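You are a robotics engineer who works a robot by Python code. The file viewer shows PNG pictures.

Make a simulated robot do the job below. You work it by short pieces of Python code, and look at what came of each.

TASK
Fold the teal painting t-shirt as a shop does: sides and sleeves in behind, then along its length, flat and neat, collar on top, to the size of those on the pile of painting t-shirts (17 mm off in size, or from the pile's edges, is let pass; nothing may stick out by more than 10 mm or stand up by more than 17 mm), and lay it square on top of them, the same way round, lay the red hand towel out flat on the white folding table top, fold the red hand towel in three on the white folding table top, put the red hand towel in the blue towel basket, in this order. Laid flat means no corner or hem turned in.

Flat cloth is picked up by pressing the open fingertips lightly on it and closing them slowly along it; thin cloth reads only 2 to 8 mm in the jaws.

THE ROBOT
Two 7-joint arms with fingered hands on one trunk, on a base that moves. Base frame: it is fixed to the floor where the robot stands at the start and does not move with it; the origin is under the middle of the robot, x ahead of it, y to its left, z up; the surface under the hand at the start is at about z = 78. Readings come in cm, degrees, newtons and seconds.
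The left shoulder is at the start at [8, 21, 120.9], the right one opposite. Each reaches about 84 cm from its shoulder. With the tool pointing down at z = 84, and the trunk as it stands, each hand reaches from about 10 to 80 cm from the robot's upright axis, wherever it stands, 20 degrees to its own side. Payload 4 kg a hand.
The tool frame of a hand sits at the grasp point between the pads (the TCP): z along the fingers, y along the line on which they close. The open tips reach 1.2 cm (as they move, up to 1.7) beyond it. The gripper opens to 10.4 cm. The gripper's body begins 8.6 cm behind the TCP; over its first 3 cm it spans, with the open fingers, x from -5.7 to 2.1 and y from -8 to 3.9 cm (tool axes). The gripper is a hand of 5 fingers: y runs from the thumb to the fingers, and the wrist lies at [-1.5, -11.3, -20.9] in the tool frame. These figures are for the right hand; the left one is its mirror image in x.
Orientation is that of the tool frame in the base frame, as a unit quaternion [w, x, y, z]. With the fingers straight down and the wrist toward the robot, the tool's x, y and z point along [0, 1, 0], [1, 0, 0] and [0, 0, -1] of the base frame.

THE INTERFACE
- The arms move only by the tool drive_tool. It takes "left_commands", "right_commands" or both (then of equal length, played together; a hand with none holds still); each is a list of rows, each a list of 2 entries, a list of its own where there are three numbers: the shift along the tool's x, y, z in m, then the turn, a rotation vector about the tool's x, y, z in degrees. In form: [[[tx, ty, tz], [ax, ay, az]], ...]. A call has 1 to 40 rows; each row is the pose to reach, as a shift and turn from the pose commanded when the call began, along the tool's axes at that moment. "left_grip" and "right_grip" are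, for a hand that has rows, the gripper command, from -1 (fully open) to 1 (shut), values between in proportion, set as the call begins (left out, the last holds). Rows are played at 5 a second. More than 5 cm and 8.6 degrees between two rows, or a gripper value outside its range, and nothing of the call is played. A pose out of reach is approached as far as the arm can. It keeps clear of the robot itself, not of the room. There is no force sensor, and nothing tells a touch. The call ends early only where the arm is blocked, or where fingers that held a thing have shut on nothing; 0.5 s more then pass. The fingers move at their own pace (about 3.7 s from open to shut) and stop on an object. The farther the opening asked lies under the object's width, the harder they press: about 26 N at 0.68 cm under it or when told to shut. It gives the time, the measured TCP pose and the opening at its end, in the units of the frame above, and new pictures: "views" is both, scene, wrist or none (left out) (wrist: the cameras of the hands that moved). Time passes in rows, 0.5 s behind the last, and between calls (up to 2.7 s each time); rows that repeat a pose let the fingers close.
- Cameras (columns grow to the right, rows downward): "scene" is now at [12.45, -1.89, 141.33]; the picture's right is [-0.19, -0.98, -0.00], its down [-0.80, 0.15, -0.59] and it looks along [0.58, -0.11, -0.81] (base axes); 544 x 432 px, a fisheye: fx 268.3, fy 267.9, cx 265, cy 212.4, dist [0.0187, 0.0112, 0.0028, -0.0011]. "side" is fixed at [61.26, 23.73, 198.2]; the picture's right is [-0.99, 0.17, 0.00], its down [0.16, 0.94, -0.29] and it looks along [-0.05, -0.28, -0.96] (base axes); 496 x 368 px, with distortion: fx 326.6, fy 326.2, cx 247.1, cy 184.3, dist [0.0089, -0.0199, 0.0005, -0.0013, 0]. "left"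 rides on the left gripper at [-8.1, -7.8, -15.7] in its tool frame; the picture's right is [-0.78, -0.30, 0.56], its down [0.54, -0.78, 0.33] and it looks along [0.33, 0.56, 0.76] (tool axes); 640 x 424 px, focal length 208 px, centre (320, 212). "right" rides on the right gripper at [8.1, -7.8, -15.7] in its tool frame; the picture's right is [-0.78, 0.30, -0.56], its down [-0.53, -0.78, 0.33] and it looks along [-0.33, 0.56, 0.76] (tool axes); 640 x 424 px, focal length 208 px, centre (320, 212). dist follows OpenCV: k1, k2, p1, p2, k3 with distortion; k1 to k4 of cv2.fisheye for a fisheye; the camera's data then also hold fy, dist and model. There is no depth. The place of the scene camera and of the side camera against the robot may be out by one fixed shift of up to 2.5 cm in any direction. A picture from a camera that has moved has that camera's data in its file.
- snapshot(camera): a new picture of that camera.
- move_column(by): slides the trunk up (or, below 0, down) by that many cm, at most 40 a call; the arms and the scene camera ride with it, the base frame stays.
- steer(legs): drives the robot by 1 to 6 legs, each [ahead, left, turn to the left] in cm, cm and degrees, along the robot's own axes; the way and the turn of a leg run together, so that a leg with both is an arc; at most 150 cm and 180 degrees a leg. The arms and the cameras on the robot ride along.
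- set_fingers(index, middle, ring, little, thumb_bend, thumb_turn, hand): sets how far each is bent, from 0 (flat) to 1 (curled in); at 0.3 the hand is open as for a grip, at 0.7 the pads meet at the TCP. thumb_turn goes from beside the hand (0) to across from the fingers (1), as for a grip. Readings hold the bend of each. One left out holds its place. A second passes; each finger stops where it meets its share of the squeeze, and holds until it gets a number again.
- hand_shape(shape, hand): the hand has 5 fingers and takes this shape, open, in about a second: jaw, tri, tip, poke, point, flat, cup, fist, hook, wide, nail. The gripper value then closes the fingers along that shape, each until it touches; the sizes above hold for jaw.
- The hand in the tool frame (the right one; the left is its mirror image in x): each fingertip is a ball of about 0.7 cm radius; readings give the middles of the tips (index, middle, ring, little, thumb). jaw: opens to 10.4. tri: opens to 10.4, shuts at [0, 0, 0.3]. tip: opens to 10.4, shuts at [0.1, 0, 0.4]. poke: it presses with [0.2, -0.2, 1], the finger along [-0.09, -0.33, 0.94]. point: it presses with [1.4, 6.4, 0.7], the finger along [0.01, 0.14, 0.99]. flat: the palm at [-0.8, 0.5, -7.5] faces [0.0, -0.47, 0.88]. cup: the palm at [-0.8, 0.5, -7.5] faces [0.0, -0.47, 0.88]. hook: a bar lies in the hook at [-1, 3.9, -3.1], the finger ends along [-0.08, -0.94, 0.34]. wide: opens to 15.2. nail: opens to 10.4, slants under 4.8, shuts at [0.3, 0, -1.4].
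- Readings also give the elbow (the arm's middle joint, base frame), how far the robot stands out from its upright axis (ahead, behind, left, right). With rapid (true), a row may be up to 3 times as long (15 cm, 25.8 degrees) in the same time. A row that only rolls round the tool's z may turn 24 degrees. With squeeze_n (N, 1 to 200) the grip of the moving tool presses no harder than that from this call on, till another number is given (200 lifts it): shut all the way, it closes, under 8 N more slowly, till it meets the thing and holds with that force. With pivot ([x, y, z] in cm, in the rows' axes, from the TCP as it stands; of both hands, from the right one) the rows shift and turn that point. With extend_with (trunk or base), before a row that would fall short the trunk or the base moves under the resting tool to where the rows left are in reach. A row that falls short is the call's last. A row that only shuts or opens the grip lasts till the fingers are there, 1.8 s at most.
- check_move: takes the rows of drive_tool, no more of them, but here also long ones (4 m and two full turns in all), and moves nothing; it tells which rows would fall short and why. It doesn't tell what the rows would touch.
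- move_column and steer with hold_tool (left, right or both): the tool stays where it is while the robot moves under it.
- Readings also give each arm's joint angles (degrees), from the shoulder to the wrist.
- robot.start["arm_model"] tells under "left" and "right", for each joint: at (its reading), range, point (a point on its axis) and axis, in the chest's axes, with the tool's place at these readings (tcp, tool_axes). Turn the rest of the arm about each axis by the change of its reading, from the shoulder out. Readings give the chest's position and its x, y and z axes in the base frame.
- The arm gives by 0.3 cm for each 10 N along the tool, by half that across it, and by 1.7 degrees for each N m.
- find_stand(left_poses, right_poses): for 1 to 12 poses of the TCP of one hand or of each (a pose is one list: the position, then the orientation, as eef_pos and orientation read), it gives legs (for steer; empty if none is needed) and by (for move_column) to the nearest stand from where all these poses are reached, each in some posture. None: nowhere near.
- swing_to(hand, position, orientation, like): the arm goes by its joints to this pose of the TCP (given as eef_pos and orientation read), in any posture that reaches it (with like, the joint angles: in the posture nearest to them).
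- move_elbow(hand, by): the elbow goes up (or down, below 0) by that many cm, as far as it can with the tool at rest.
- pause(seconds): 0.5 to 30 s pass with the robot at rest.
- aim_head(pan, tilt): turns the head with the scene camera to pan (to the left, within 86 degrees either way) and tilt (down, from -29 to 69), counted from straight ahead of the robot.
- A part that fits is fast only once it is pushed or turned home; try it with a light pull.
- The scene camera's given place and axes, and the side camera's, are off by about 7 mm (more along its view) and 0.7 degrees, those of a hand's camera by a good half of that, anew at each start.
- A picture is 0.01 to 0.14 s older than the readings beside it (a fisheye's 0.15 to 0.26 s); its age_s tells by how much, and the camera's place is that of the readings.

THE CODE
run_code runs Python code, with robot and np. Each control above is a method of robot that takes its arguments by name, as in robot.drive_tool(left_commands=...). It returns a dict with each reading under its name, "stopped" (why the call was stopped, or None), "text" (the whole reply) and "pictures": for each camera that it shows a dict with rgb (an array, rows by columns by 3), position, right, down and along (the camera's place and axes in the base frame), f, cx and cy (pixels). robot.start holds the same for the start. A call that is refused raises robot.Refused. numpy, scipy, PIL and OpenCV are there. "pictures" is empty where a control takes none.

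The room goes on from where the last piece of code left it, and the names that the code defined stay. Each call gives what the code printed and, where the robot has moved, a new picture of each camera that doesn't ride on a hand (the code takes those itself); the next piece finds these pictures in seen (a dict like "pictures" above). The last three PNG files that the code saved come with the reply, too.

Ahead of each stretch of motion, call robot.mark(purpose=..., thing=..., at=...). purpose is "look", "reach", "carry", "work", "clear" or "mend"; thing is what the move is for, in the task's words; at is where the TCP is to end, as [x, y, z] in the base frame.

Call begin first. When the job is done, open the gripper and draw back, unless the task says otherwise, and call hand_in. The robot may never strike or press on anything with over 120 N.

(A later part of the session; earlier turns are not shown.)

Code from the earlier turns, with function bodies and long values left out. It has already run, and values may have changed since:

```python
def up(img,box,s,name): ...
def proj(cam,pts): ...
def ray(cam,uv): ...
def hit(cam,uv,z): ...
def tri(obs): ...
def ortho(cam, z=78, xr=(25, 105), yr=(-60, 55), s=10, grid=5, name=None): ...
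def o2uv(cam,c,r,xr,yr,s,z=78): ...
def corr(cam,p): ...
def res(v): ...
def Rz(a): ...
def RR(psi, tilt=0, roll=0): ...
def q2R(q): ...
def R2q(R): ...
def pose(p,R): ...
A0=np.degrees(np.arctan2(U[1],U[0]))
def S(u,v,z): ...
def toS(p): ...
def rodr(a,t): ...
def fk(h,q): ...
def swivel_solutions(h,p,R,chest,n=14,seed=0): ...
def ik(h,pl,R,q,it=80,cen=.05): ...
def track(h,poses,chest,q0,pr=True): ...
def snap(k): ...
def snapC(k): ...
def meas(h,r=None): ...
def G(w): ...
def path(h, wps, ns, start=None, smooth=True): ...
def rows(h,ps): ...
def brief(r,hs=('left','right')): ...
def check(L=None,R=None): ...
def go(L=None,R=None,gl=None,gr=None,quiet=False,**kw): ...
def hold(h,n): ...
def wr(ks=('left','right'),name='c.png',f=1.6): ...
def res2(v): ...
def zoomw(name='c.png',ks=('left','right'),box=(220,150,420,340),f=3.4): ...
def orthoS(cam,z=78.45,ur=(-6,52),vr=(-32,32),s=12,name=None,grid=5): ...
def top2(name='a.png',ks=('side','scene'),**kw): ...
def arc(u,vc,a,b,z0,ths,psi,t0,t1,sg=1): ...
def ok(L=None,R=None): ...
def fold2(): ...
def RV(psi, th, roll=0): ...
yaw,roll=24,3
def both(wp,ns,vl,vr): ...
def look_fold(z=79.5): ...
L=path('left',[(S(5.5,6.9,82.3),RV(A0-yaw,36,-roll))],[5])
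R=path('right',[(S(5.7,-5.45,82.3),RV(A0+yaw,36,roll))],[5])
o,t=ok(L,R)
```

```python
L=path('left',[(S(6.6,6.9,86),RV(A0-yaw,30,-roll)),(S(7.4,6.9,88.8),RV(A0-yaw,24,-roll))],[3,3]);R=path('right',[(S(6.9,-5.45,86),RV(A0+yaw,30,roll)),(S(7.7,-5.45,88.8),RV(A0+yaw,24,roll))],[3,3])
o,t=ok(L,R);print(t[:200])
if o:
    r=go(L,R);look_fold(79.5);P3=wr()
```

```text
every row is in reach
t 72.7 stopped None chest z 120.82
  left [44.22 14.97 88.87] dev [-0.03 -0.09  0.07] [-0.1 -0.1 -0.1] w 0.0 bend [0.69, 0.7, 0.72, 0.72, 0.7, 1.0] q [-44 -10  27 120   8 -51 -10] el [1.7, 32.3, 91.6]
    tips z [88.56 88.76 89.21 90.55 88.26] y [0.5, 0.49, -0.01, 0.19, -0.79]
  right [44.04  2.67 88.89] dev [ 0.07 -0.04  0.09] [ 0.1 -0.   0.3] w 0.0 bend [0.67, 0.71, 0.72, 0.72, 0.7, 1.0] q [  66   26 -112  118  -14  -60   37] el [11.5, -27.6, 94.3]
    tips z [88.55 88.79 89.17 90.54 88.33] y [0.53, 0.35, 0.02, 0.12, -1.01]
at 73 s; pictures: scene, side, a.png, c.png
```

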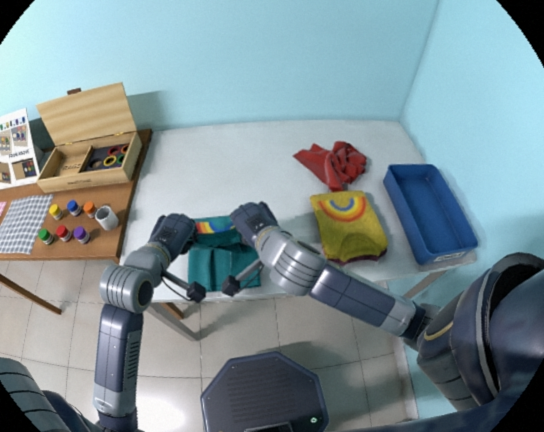

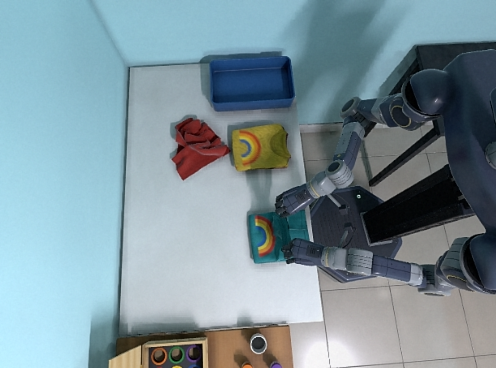

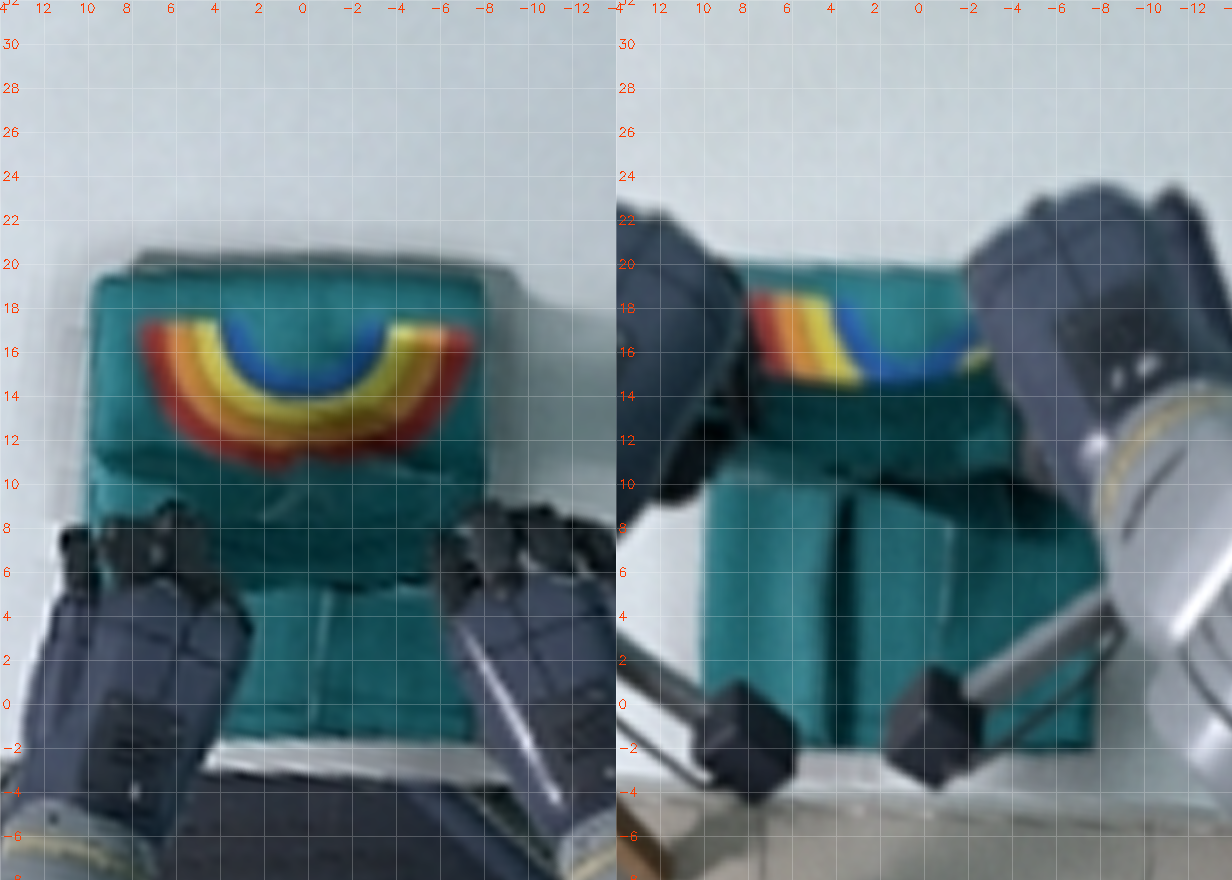

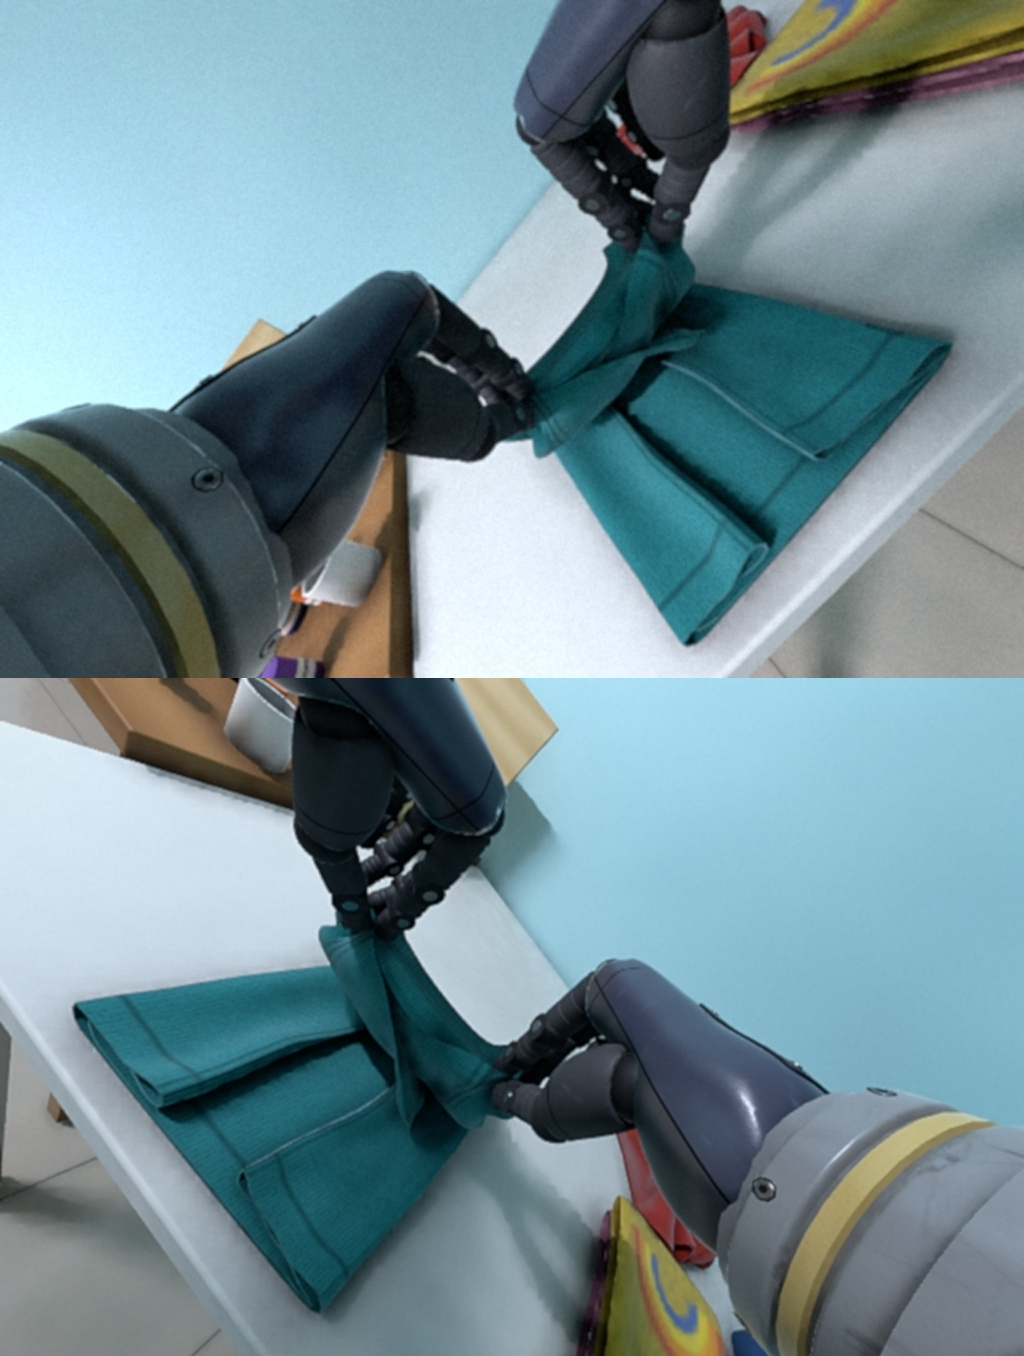

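```python
L=path('left',[(S(5.8,6.95,88.9),RV(A0-yaw,24,-roll))],[3]);R=path('right',[(S(6.1,-5.4,88.9),RV(A0+yaw,24,roll))],[3])
r=go(L,R);look_fold(79.5)
```

```text
t 74.0 stopped None chest z 120.82
  left [42.59 15.06 88.92] dev [-0.06 -0.13  0.02] [-0.2 -0.2 -0.2] w 0.0 bend [0.69, 0.7, 0.72, 0.72, 0.7, 1.0] q [-44 -14  25 123   6 -50  -7] el [0.4, 33.7, 92.2]
    tips z [88.61 88.81 89.26 90.6  88.31] y [0.5, 0.49, -0.01, 0.19, -0.79]
  right [42.4   2.74 88.95] dev [ 0.03 -0.1   0.05] [ 0.2 -0.2  0.3] w 0.0 bend [0.67, 0.71, 0.72, 0.72, 0.7, 1.0] q [  69   27 -118  120  -17  -61   40] el [11.0, -28.4, 94.6]
    tips z [88.61 88.85 89.23 90.6  88.38] y [0.53, 0.35, 0.02, 0.12, -1.01]
at 74 s; pictures: scene, side, a.png
```

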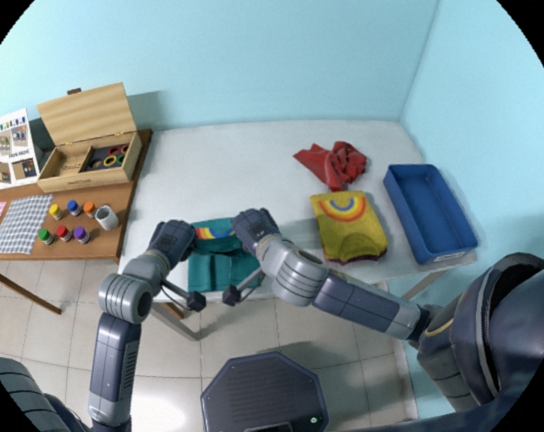

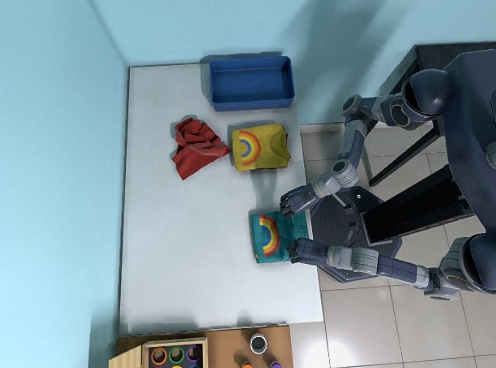

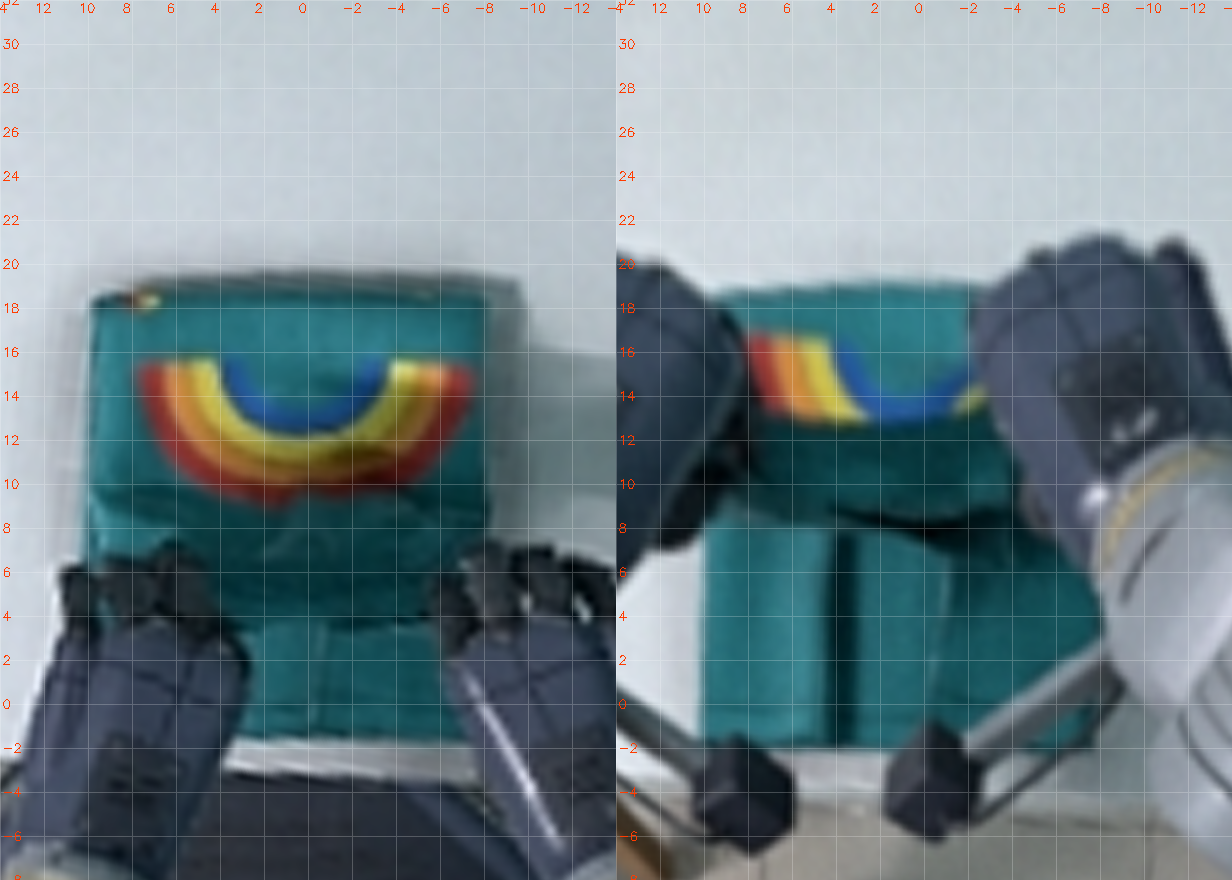

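```python
L=path('left',[(S(3.7,7.0,85.8),RV(A0-yaw,31,-roll)),(S(2.3,7.05,82.1),RV(A0-yaw,37,-roll))],[3,4]);R=path('right',[(S(4.0,-5.45,85.8),RV(A0+yaw,31,roll)),(S(2.55,-5.5,82.1),RV(A0+yaw,37,roll))],[3,4])
o,t=ok(L,R);print(t[:200])
if o:
    r=go(L,R);look_fold(80);P3=wr()
```

```text
every row is in reach
t 76.3 stopped None chest z 120.88
  left [39.09 15.33 82.1 ] dev [-0.07 -0.12  0.  ] [-0.2  0.2  0.1] w 0.0 bend [0.69, 0.7, 0.72, 0.72, 0.7, 1.0] q [-27 -31   3 111 -22 -10  13] el [-7.9, 35.6, 96.2]
    tips z [81.87 82.22 82.67 84.04 81.39] y [0.5, 0.49, -0.01, 0.19, -0.79]
  right [38.86  2.81 82.15] dev [ 0.04 -0.09  0.05] [0.  0.2 0.1] w 0.0 bend [0.67, 0.71, 0.72, 0.72, 0.7, 1.0] q [  70   36 -147  109  -56  -61   82] el [13.0, -32.4, 97.7]
    tips z [81.91 82.26 82.68 84.05 81.4 ] y [0.53, 0.35, 0.02, 0.12, -0.93]
at 78 s; pictures: scene, side, a.png, c.png
```

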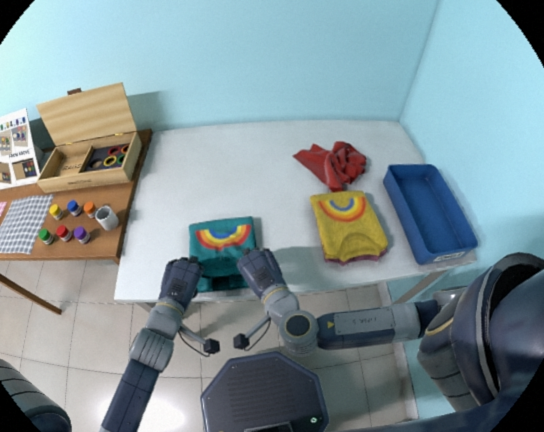

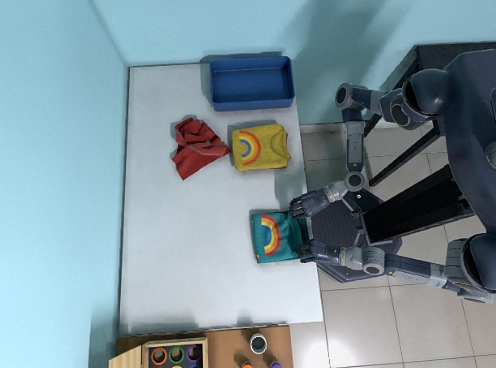

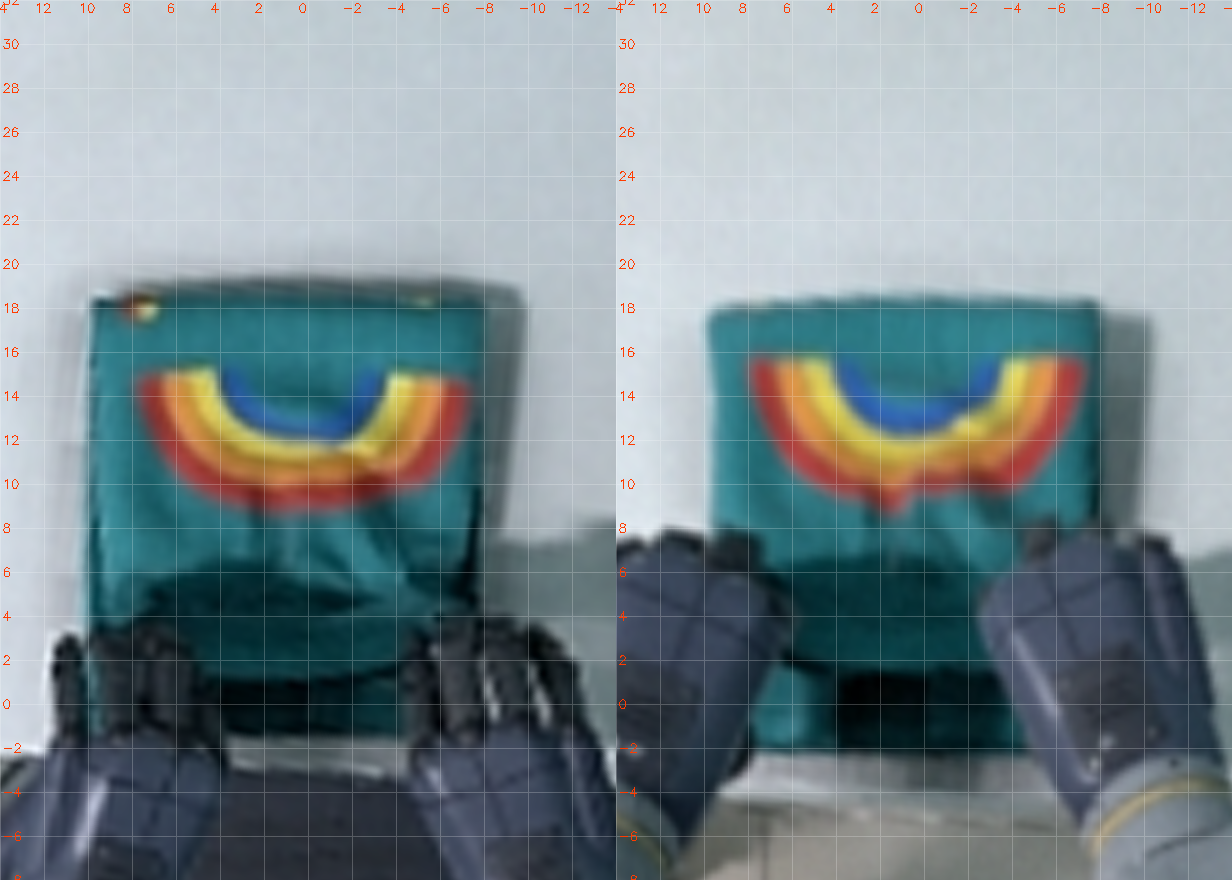

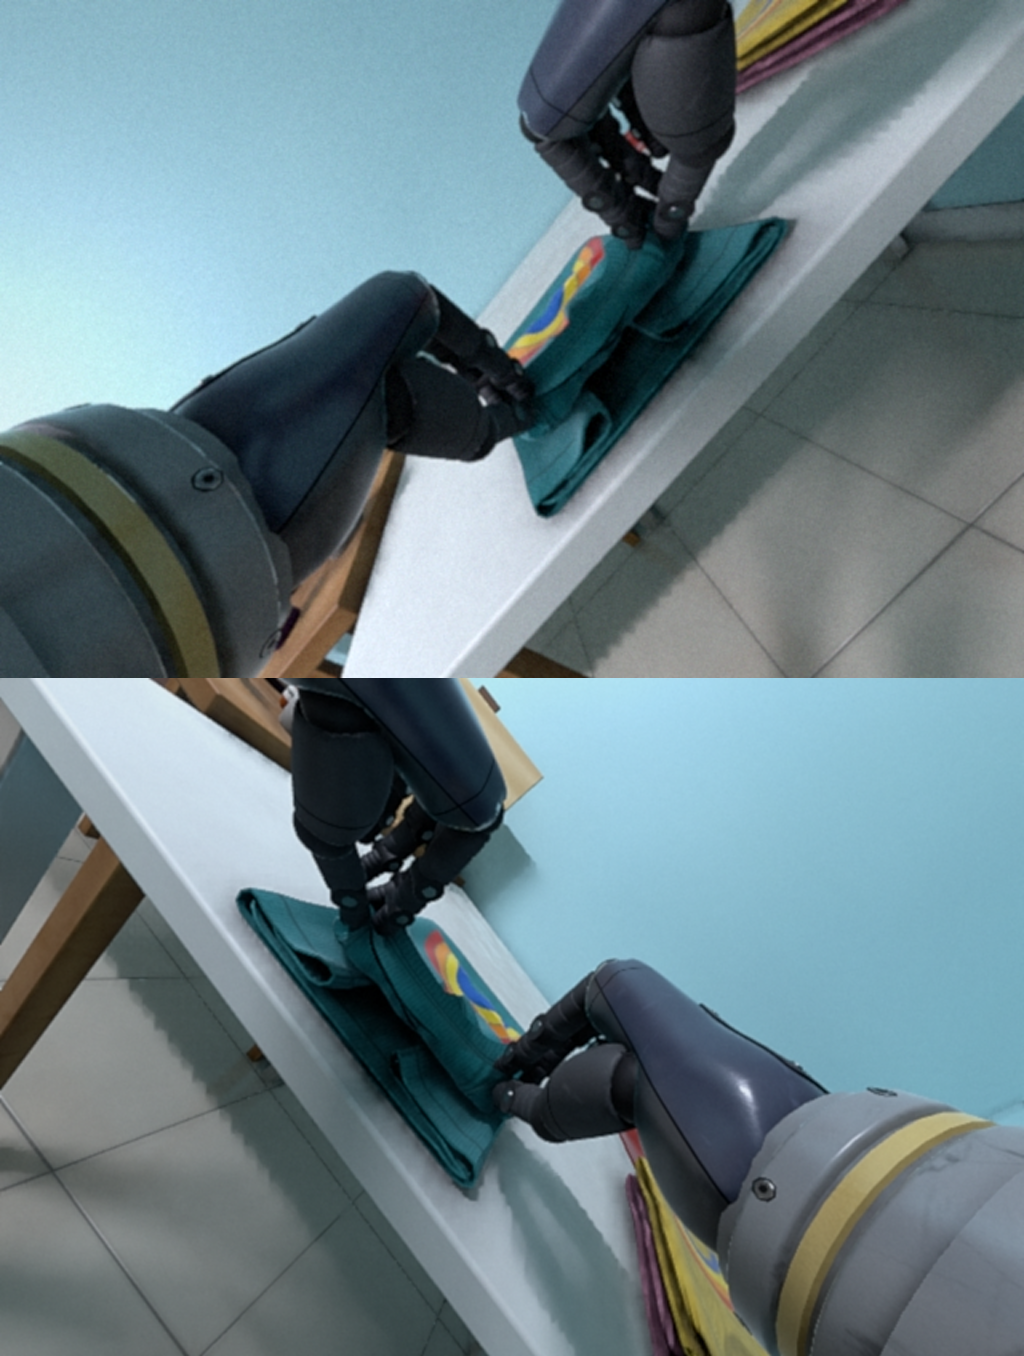

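```python
robot.mark(purpose='work',thing='teal painting t-shirt (let go and stroke the collar end flat)',at=list(map(float,S(-6,7,82))))
L=path('left',[(S(1.2,7.2,82.2),RV(A0-yaw,24,-roll))],[5]);R=path('right',[(S(1.45,-5.65,82.2),RV(A0+yaw,24,roll))],[5])
o,t=ok(L,R);print(t[:200])
if o:
    r=go(L,R,gl=G(3.2),gr=G(3.2));look_fold(80);P3=wr();zoomw(name='b.png',box=(200,100,440,340),f=3)
```

```text
every row is in reach
t 80.3 stopped None chest z 120.87
  left [38.05 15.58 82.19] dev [-0.02 -0.07 -0.01] [ 0.2  0.1 -0. ] w 3.16 bend [0.58, 0.58, 0.58, 0.58, 0.59, 1.0] q [-45 -29  16 118  -7 -32   9] el [-4.4, 38.8, 95.5]
    tips z [82.59 82.77 83.4  84.72 81.01] y [2.31, 2.28, 2.43, 2.57, -2.39]
  right [37.75  2.73 82.22] dev [ 0.03 -0.07  0.02] [ 0.2 -0.   0. ] w 3.3 bend [0.57, 0.57, 0.58, 0.57, 0.57, 1.0] q [  69   37 -139  115  -34  -60   69] el [13.2, -32.7, 97.9]
    tips z [82.65 82.91 83.4  84.75 81.01] y [2.28, 2.45, 2.39, 2.56, -2.41]
at 80 s; pictures: scene, side, a.png, c.png, b.png
```

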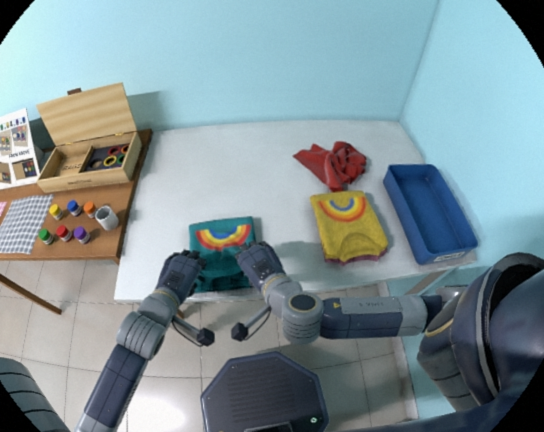

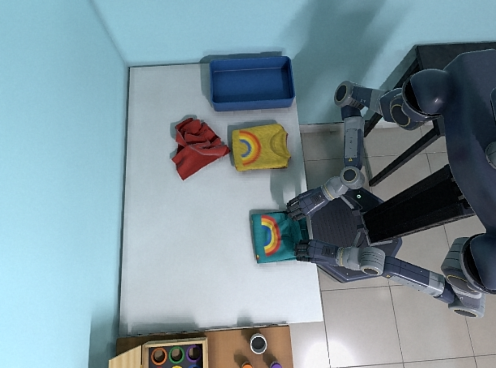

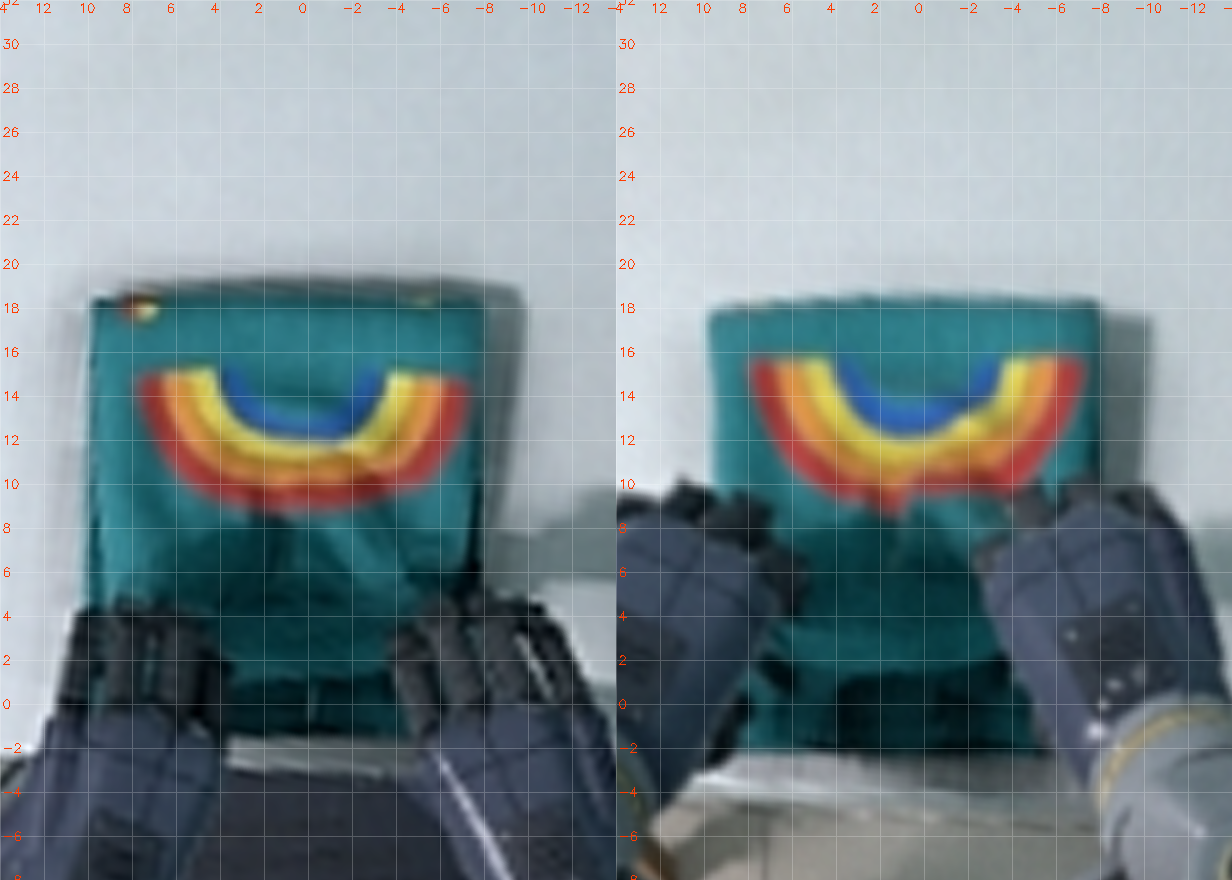

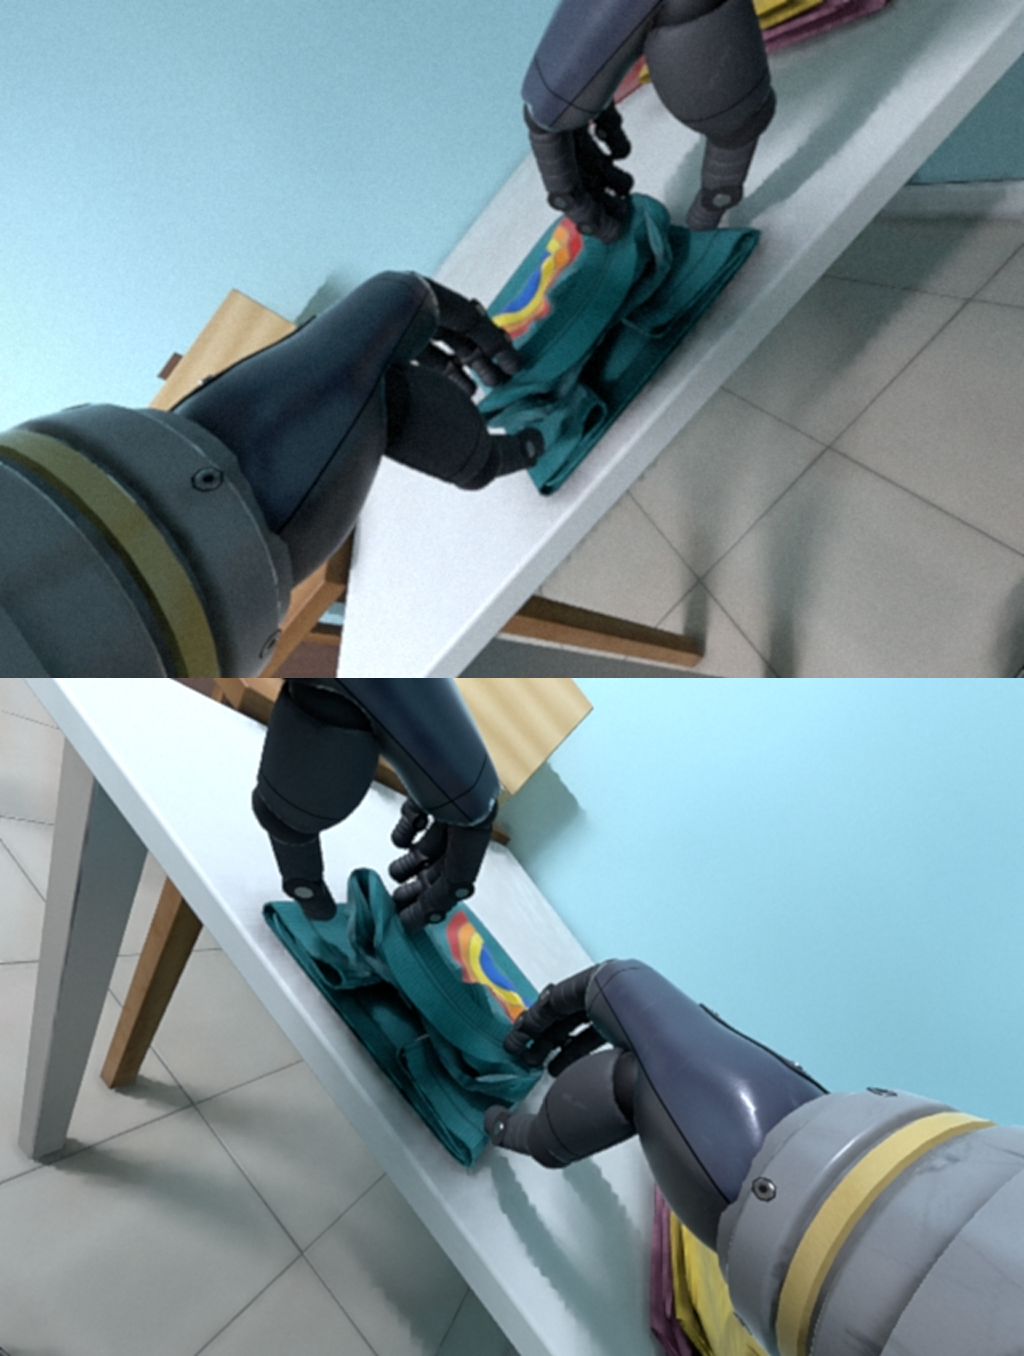

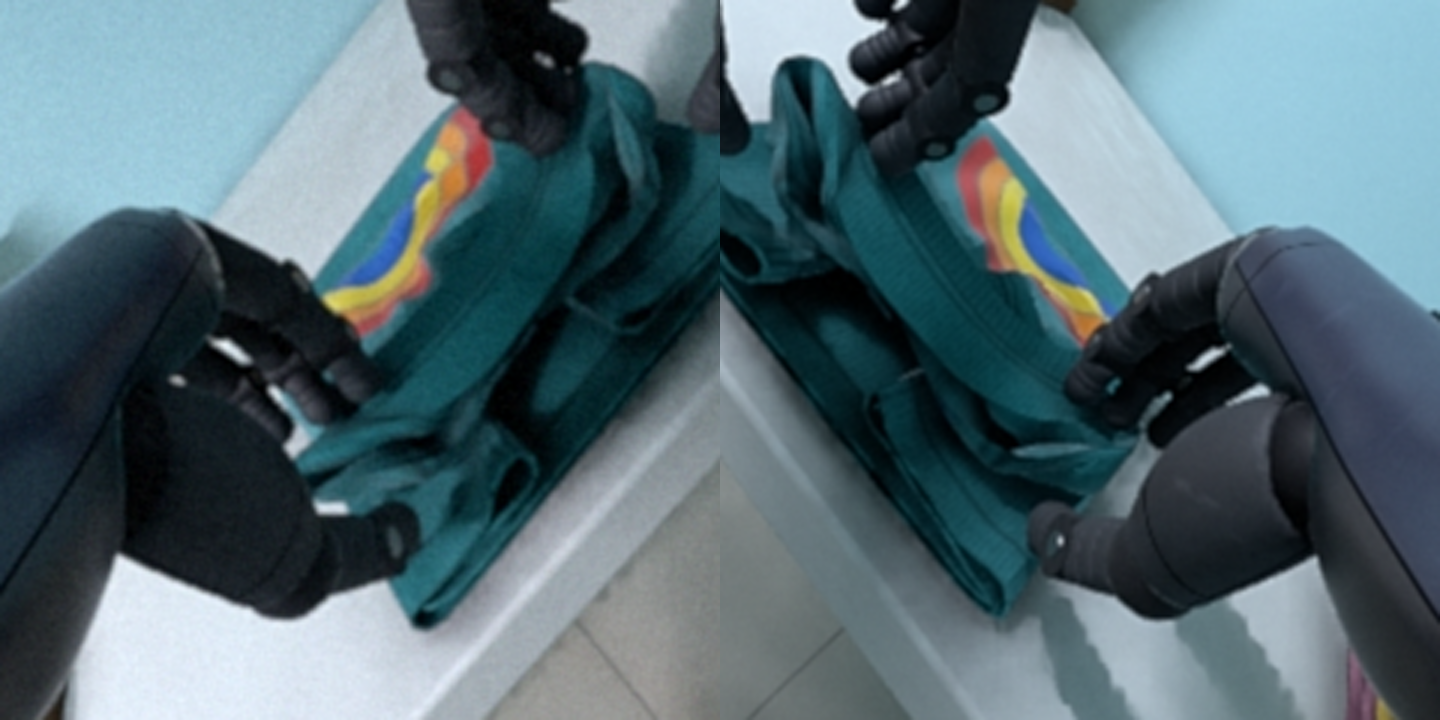

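```python
def both2(wp,ns,dv=0.0,yw=None):
    yw=yaw if yw is None else yw
    return path('left',[(S(u,0.78+w,z),RV(A0-yw,th,-roll)) for u,w,z,th in wp],ns),path('right',[(S(u+.2,0.78-w,z),RV(A0+yw,th,roll)) for u,w,z,th in wp],ns)
L,R=both2([(1.9,6.7,83.1,16),(2.9,6.9,82.6,6),(2.6,6.9,81.8,3)],[4,3,2])
L2,R2=both2([(2.6,6.9,81.8,3),(-2,7.0,81.3,2),(-8.5,7.0,80.9,4)],[1,4,5])
o,t=ok(L+L2,R+R2);print(t[:300])
if o:
    r=go(L,R,gl=G(6.6),gr=G(6.6));look_fold(80);zoomw(name='b.png',box=(200,100,440,340),f=3)
```

```text
every row is in reach
t 82.8 stopped None chest z 120.82
  left [39.45 15.98 81.84] dev [-0.04 -0.08  0.04] [ 0.1 -0.   0.2] w 6.64 bend [0.45, 0.45, 0.44, 0.45, 0.44, 0.99] q [-50  -9  34 115  13 -68  -8] el [2.5, 32.1, 91.5]
    tips z [81.66 81.62 81.93 83.14 81.3 ] y [3.98, 3.98, 4.06, 4.13, -4.1]
  right [39.1   2.14 81.89] dev [ 0.06 -0.13  0.09] [0.2 0.1 0.1] w 6.58 bend [0.45, 0.45, 0.45, 0.45, 0.45, 0.99] q [  58   38 -112  113    9  -65   47] el [16.0, -31.5, 97.8]
    tips z [81.7  81.72 81.97 83.15 81.43] y [3.93, 3.97, 3.94, 4.12, -4.06]
at 85 s; pictures: scene, side, a.png, b.png
```

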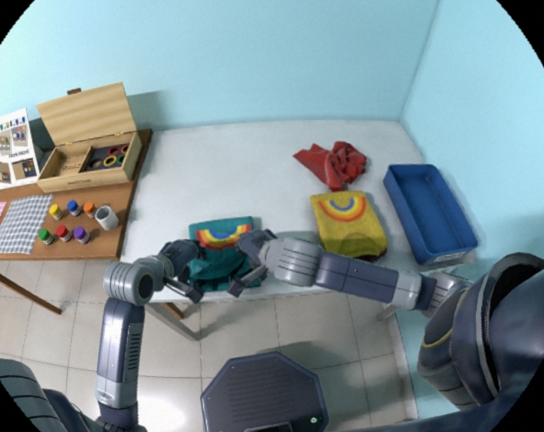

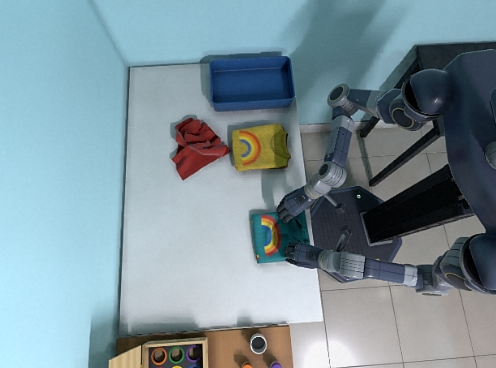

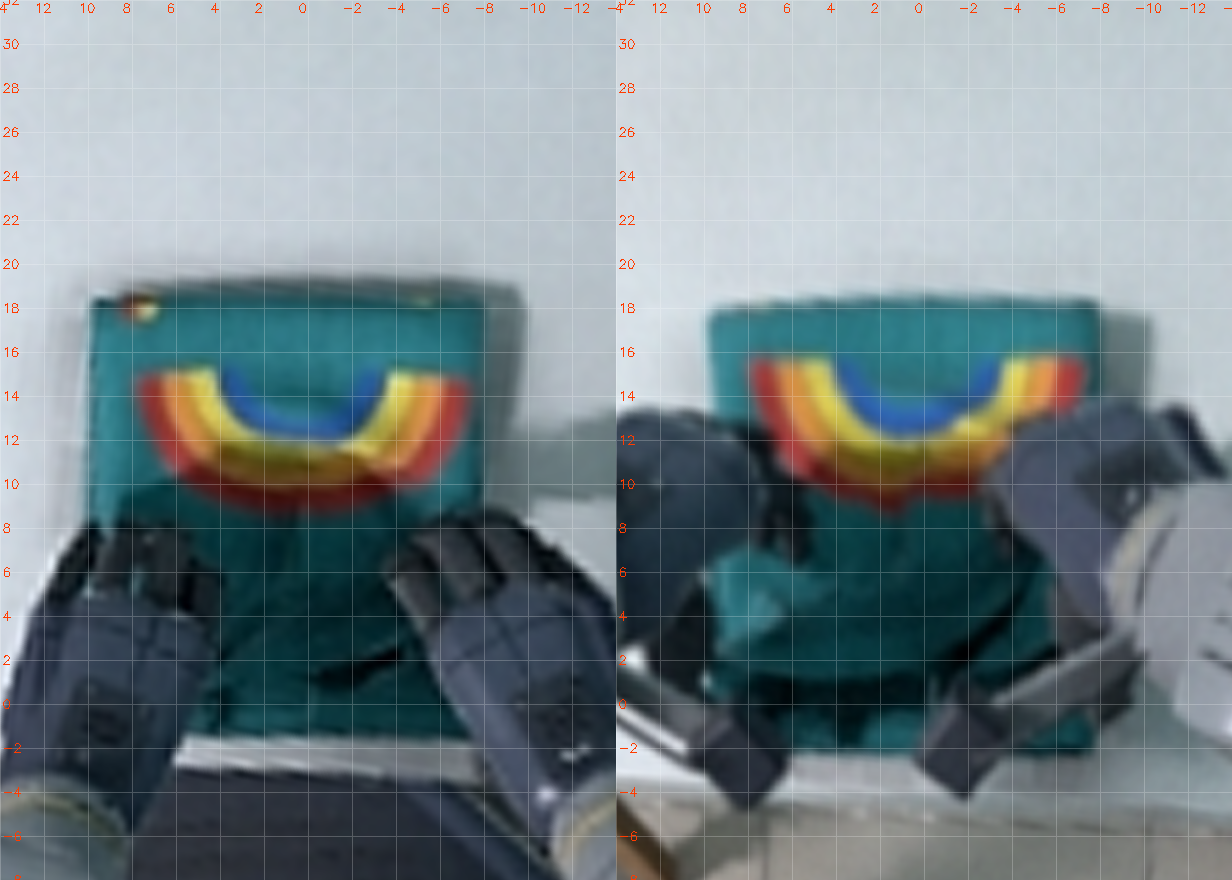

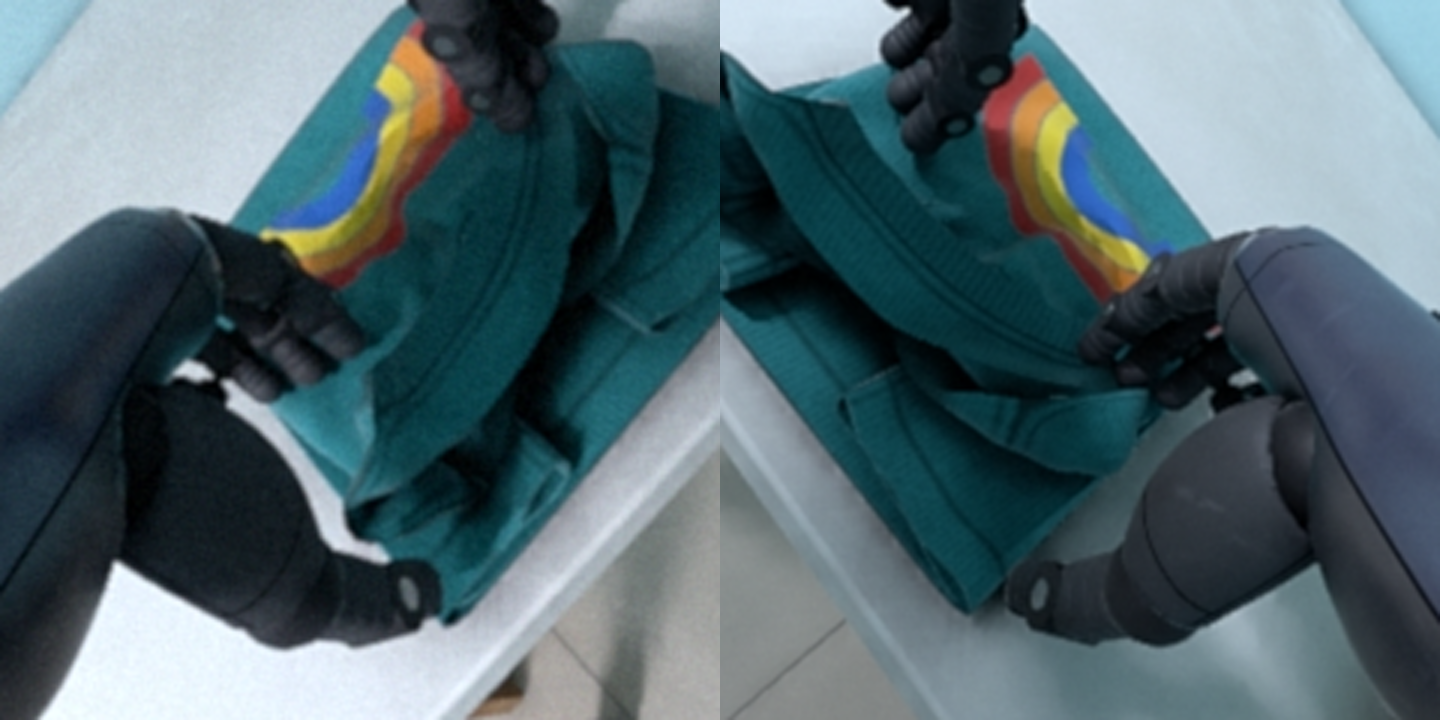

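```python
L,R=both2([(0.5,6.9,81.6,2),(-3.5,7.0,81.1,2),(-8.5,7.0,80.8,5)],[3,4,4])
o,t=ok(L,R);print(t[:300])
if o:
    r=go(L,R);look_fold(80);P3=wr()
```

```text
every row is in reach
t 90.9 stopped None chest z 120.8
  left [28.32 16.58 80.82] dev [-0.08 -0.1   0.02] [-0.3  0.1 -0.2] w 6.64 bend [0.45, 0.45, 0.44, 0.45, 0.44, 0.99] q [-48 -38  14 128   1 -50  13] el [-6.4, 42.3, 98.4]
    tips z [80.77 80.74 81.07 82.29 80.14] y [3.98, 3.98, 4.06, 4.13, -4.1]
  right [28.01  2.63 80.88] dev [ 0.06 -0.06  0.08] [ 0.2 -0.   0. ] w 6.58 bend [0.45, 0.45, 0.45, 0.45, 0.45, 0.99] q [  69   40 -146  125  -16  -71   69] el [13.6, -33.7, 98.9]
    tips z [80.81 80.85 81.14 82.34 80.29] y [3.93, 3.97, 3.94, 4.12, -4.06]
at 91 s; pictures: scene, side, a.png, c.png
```

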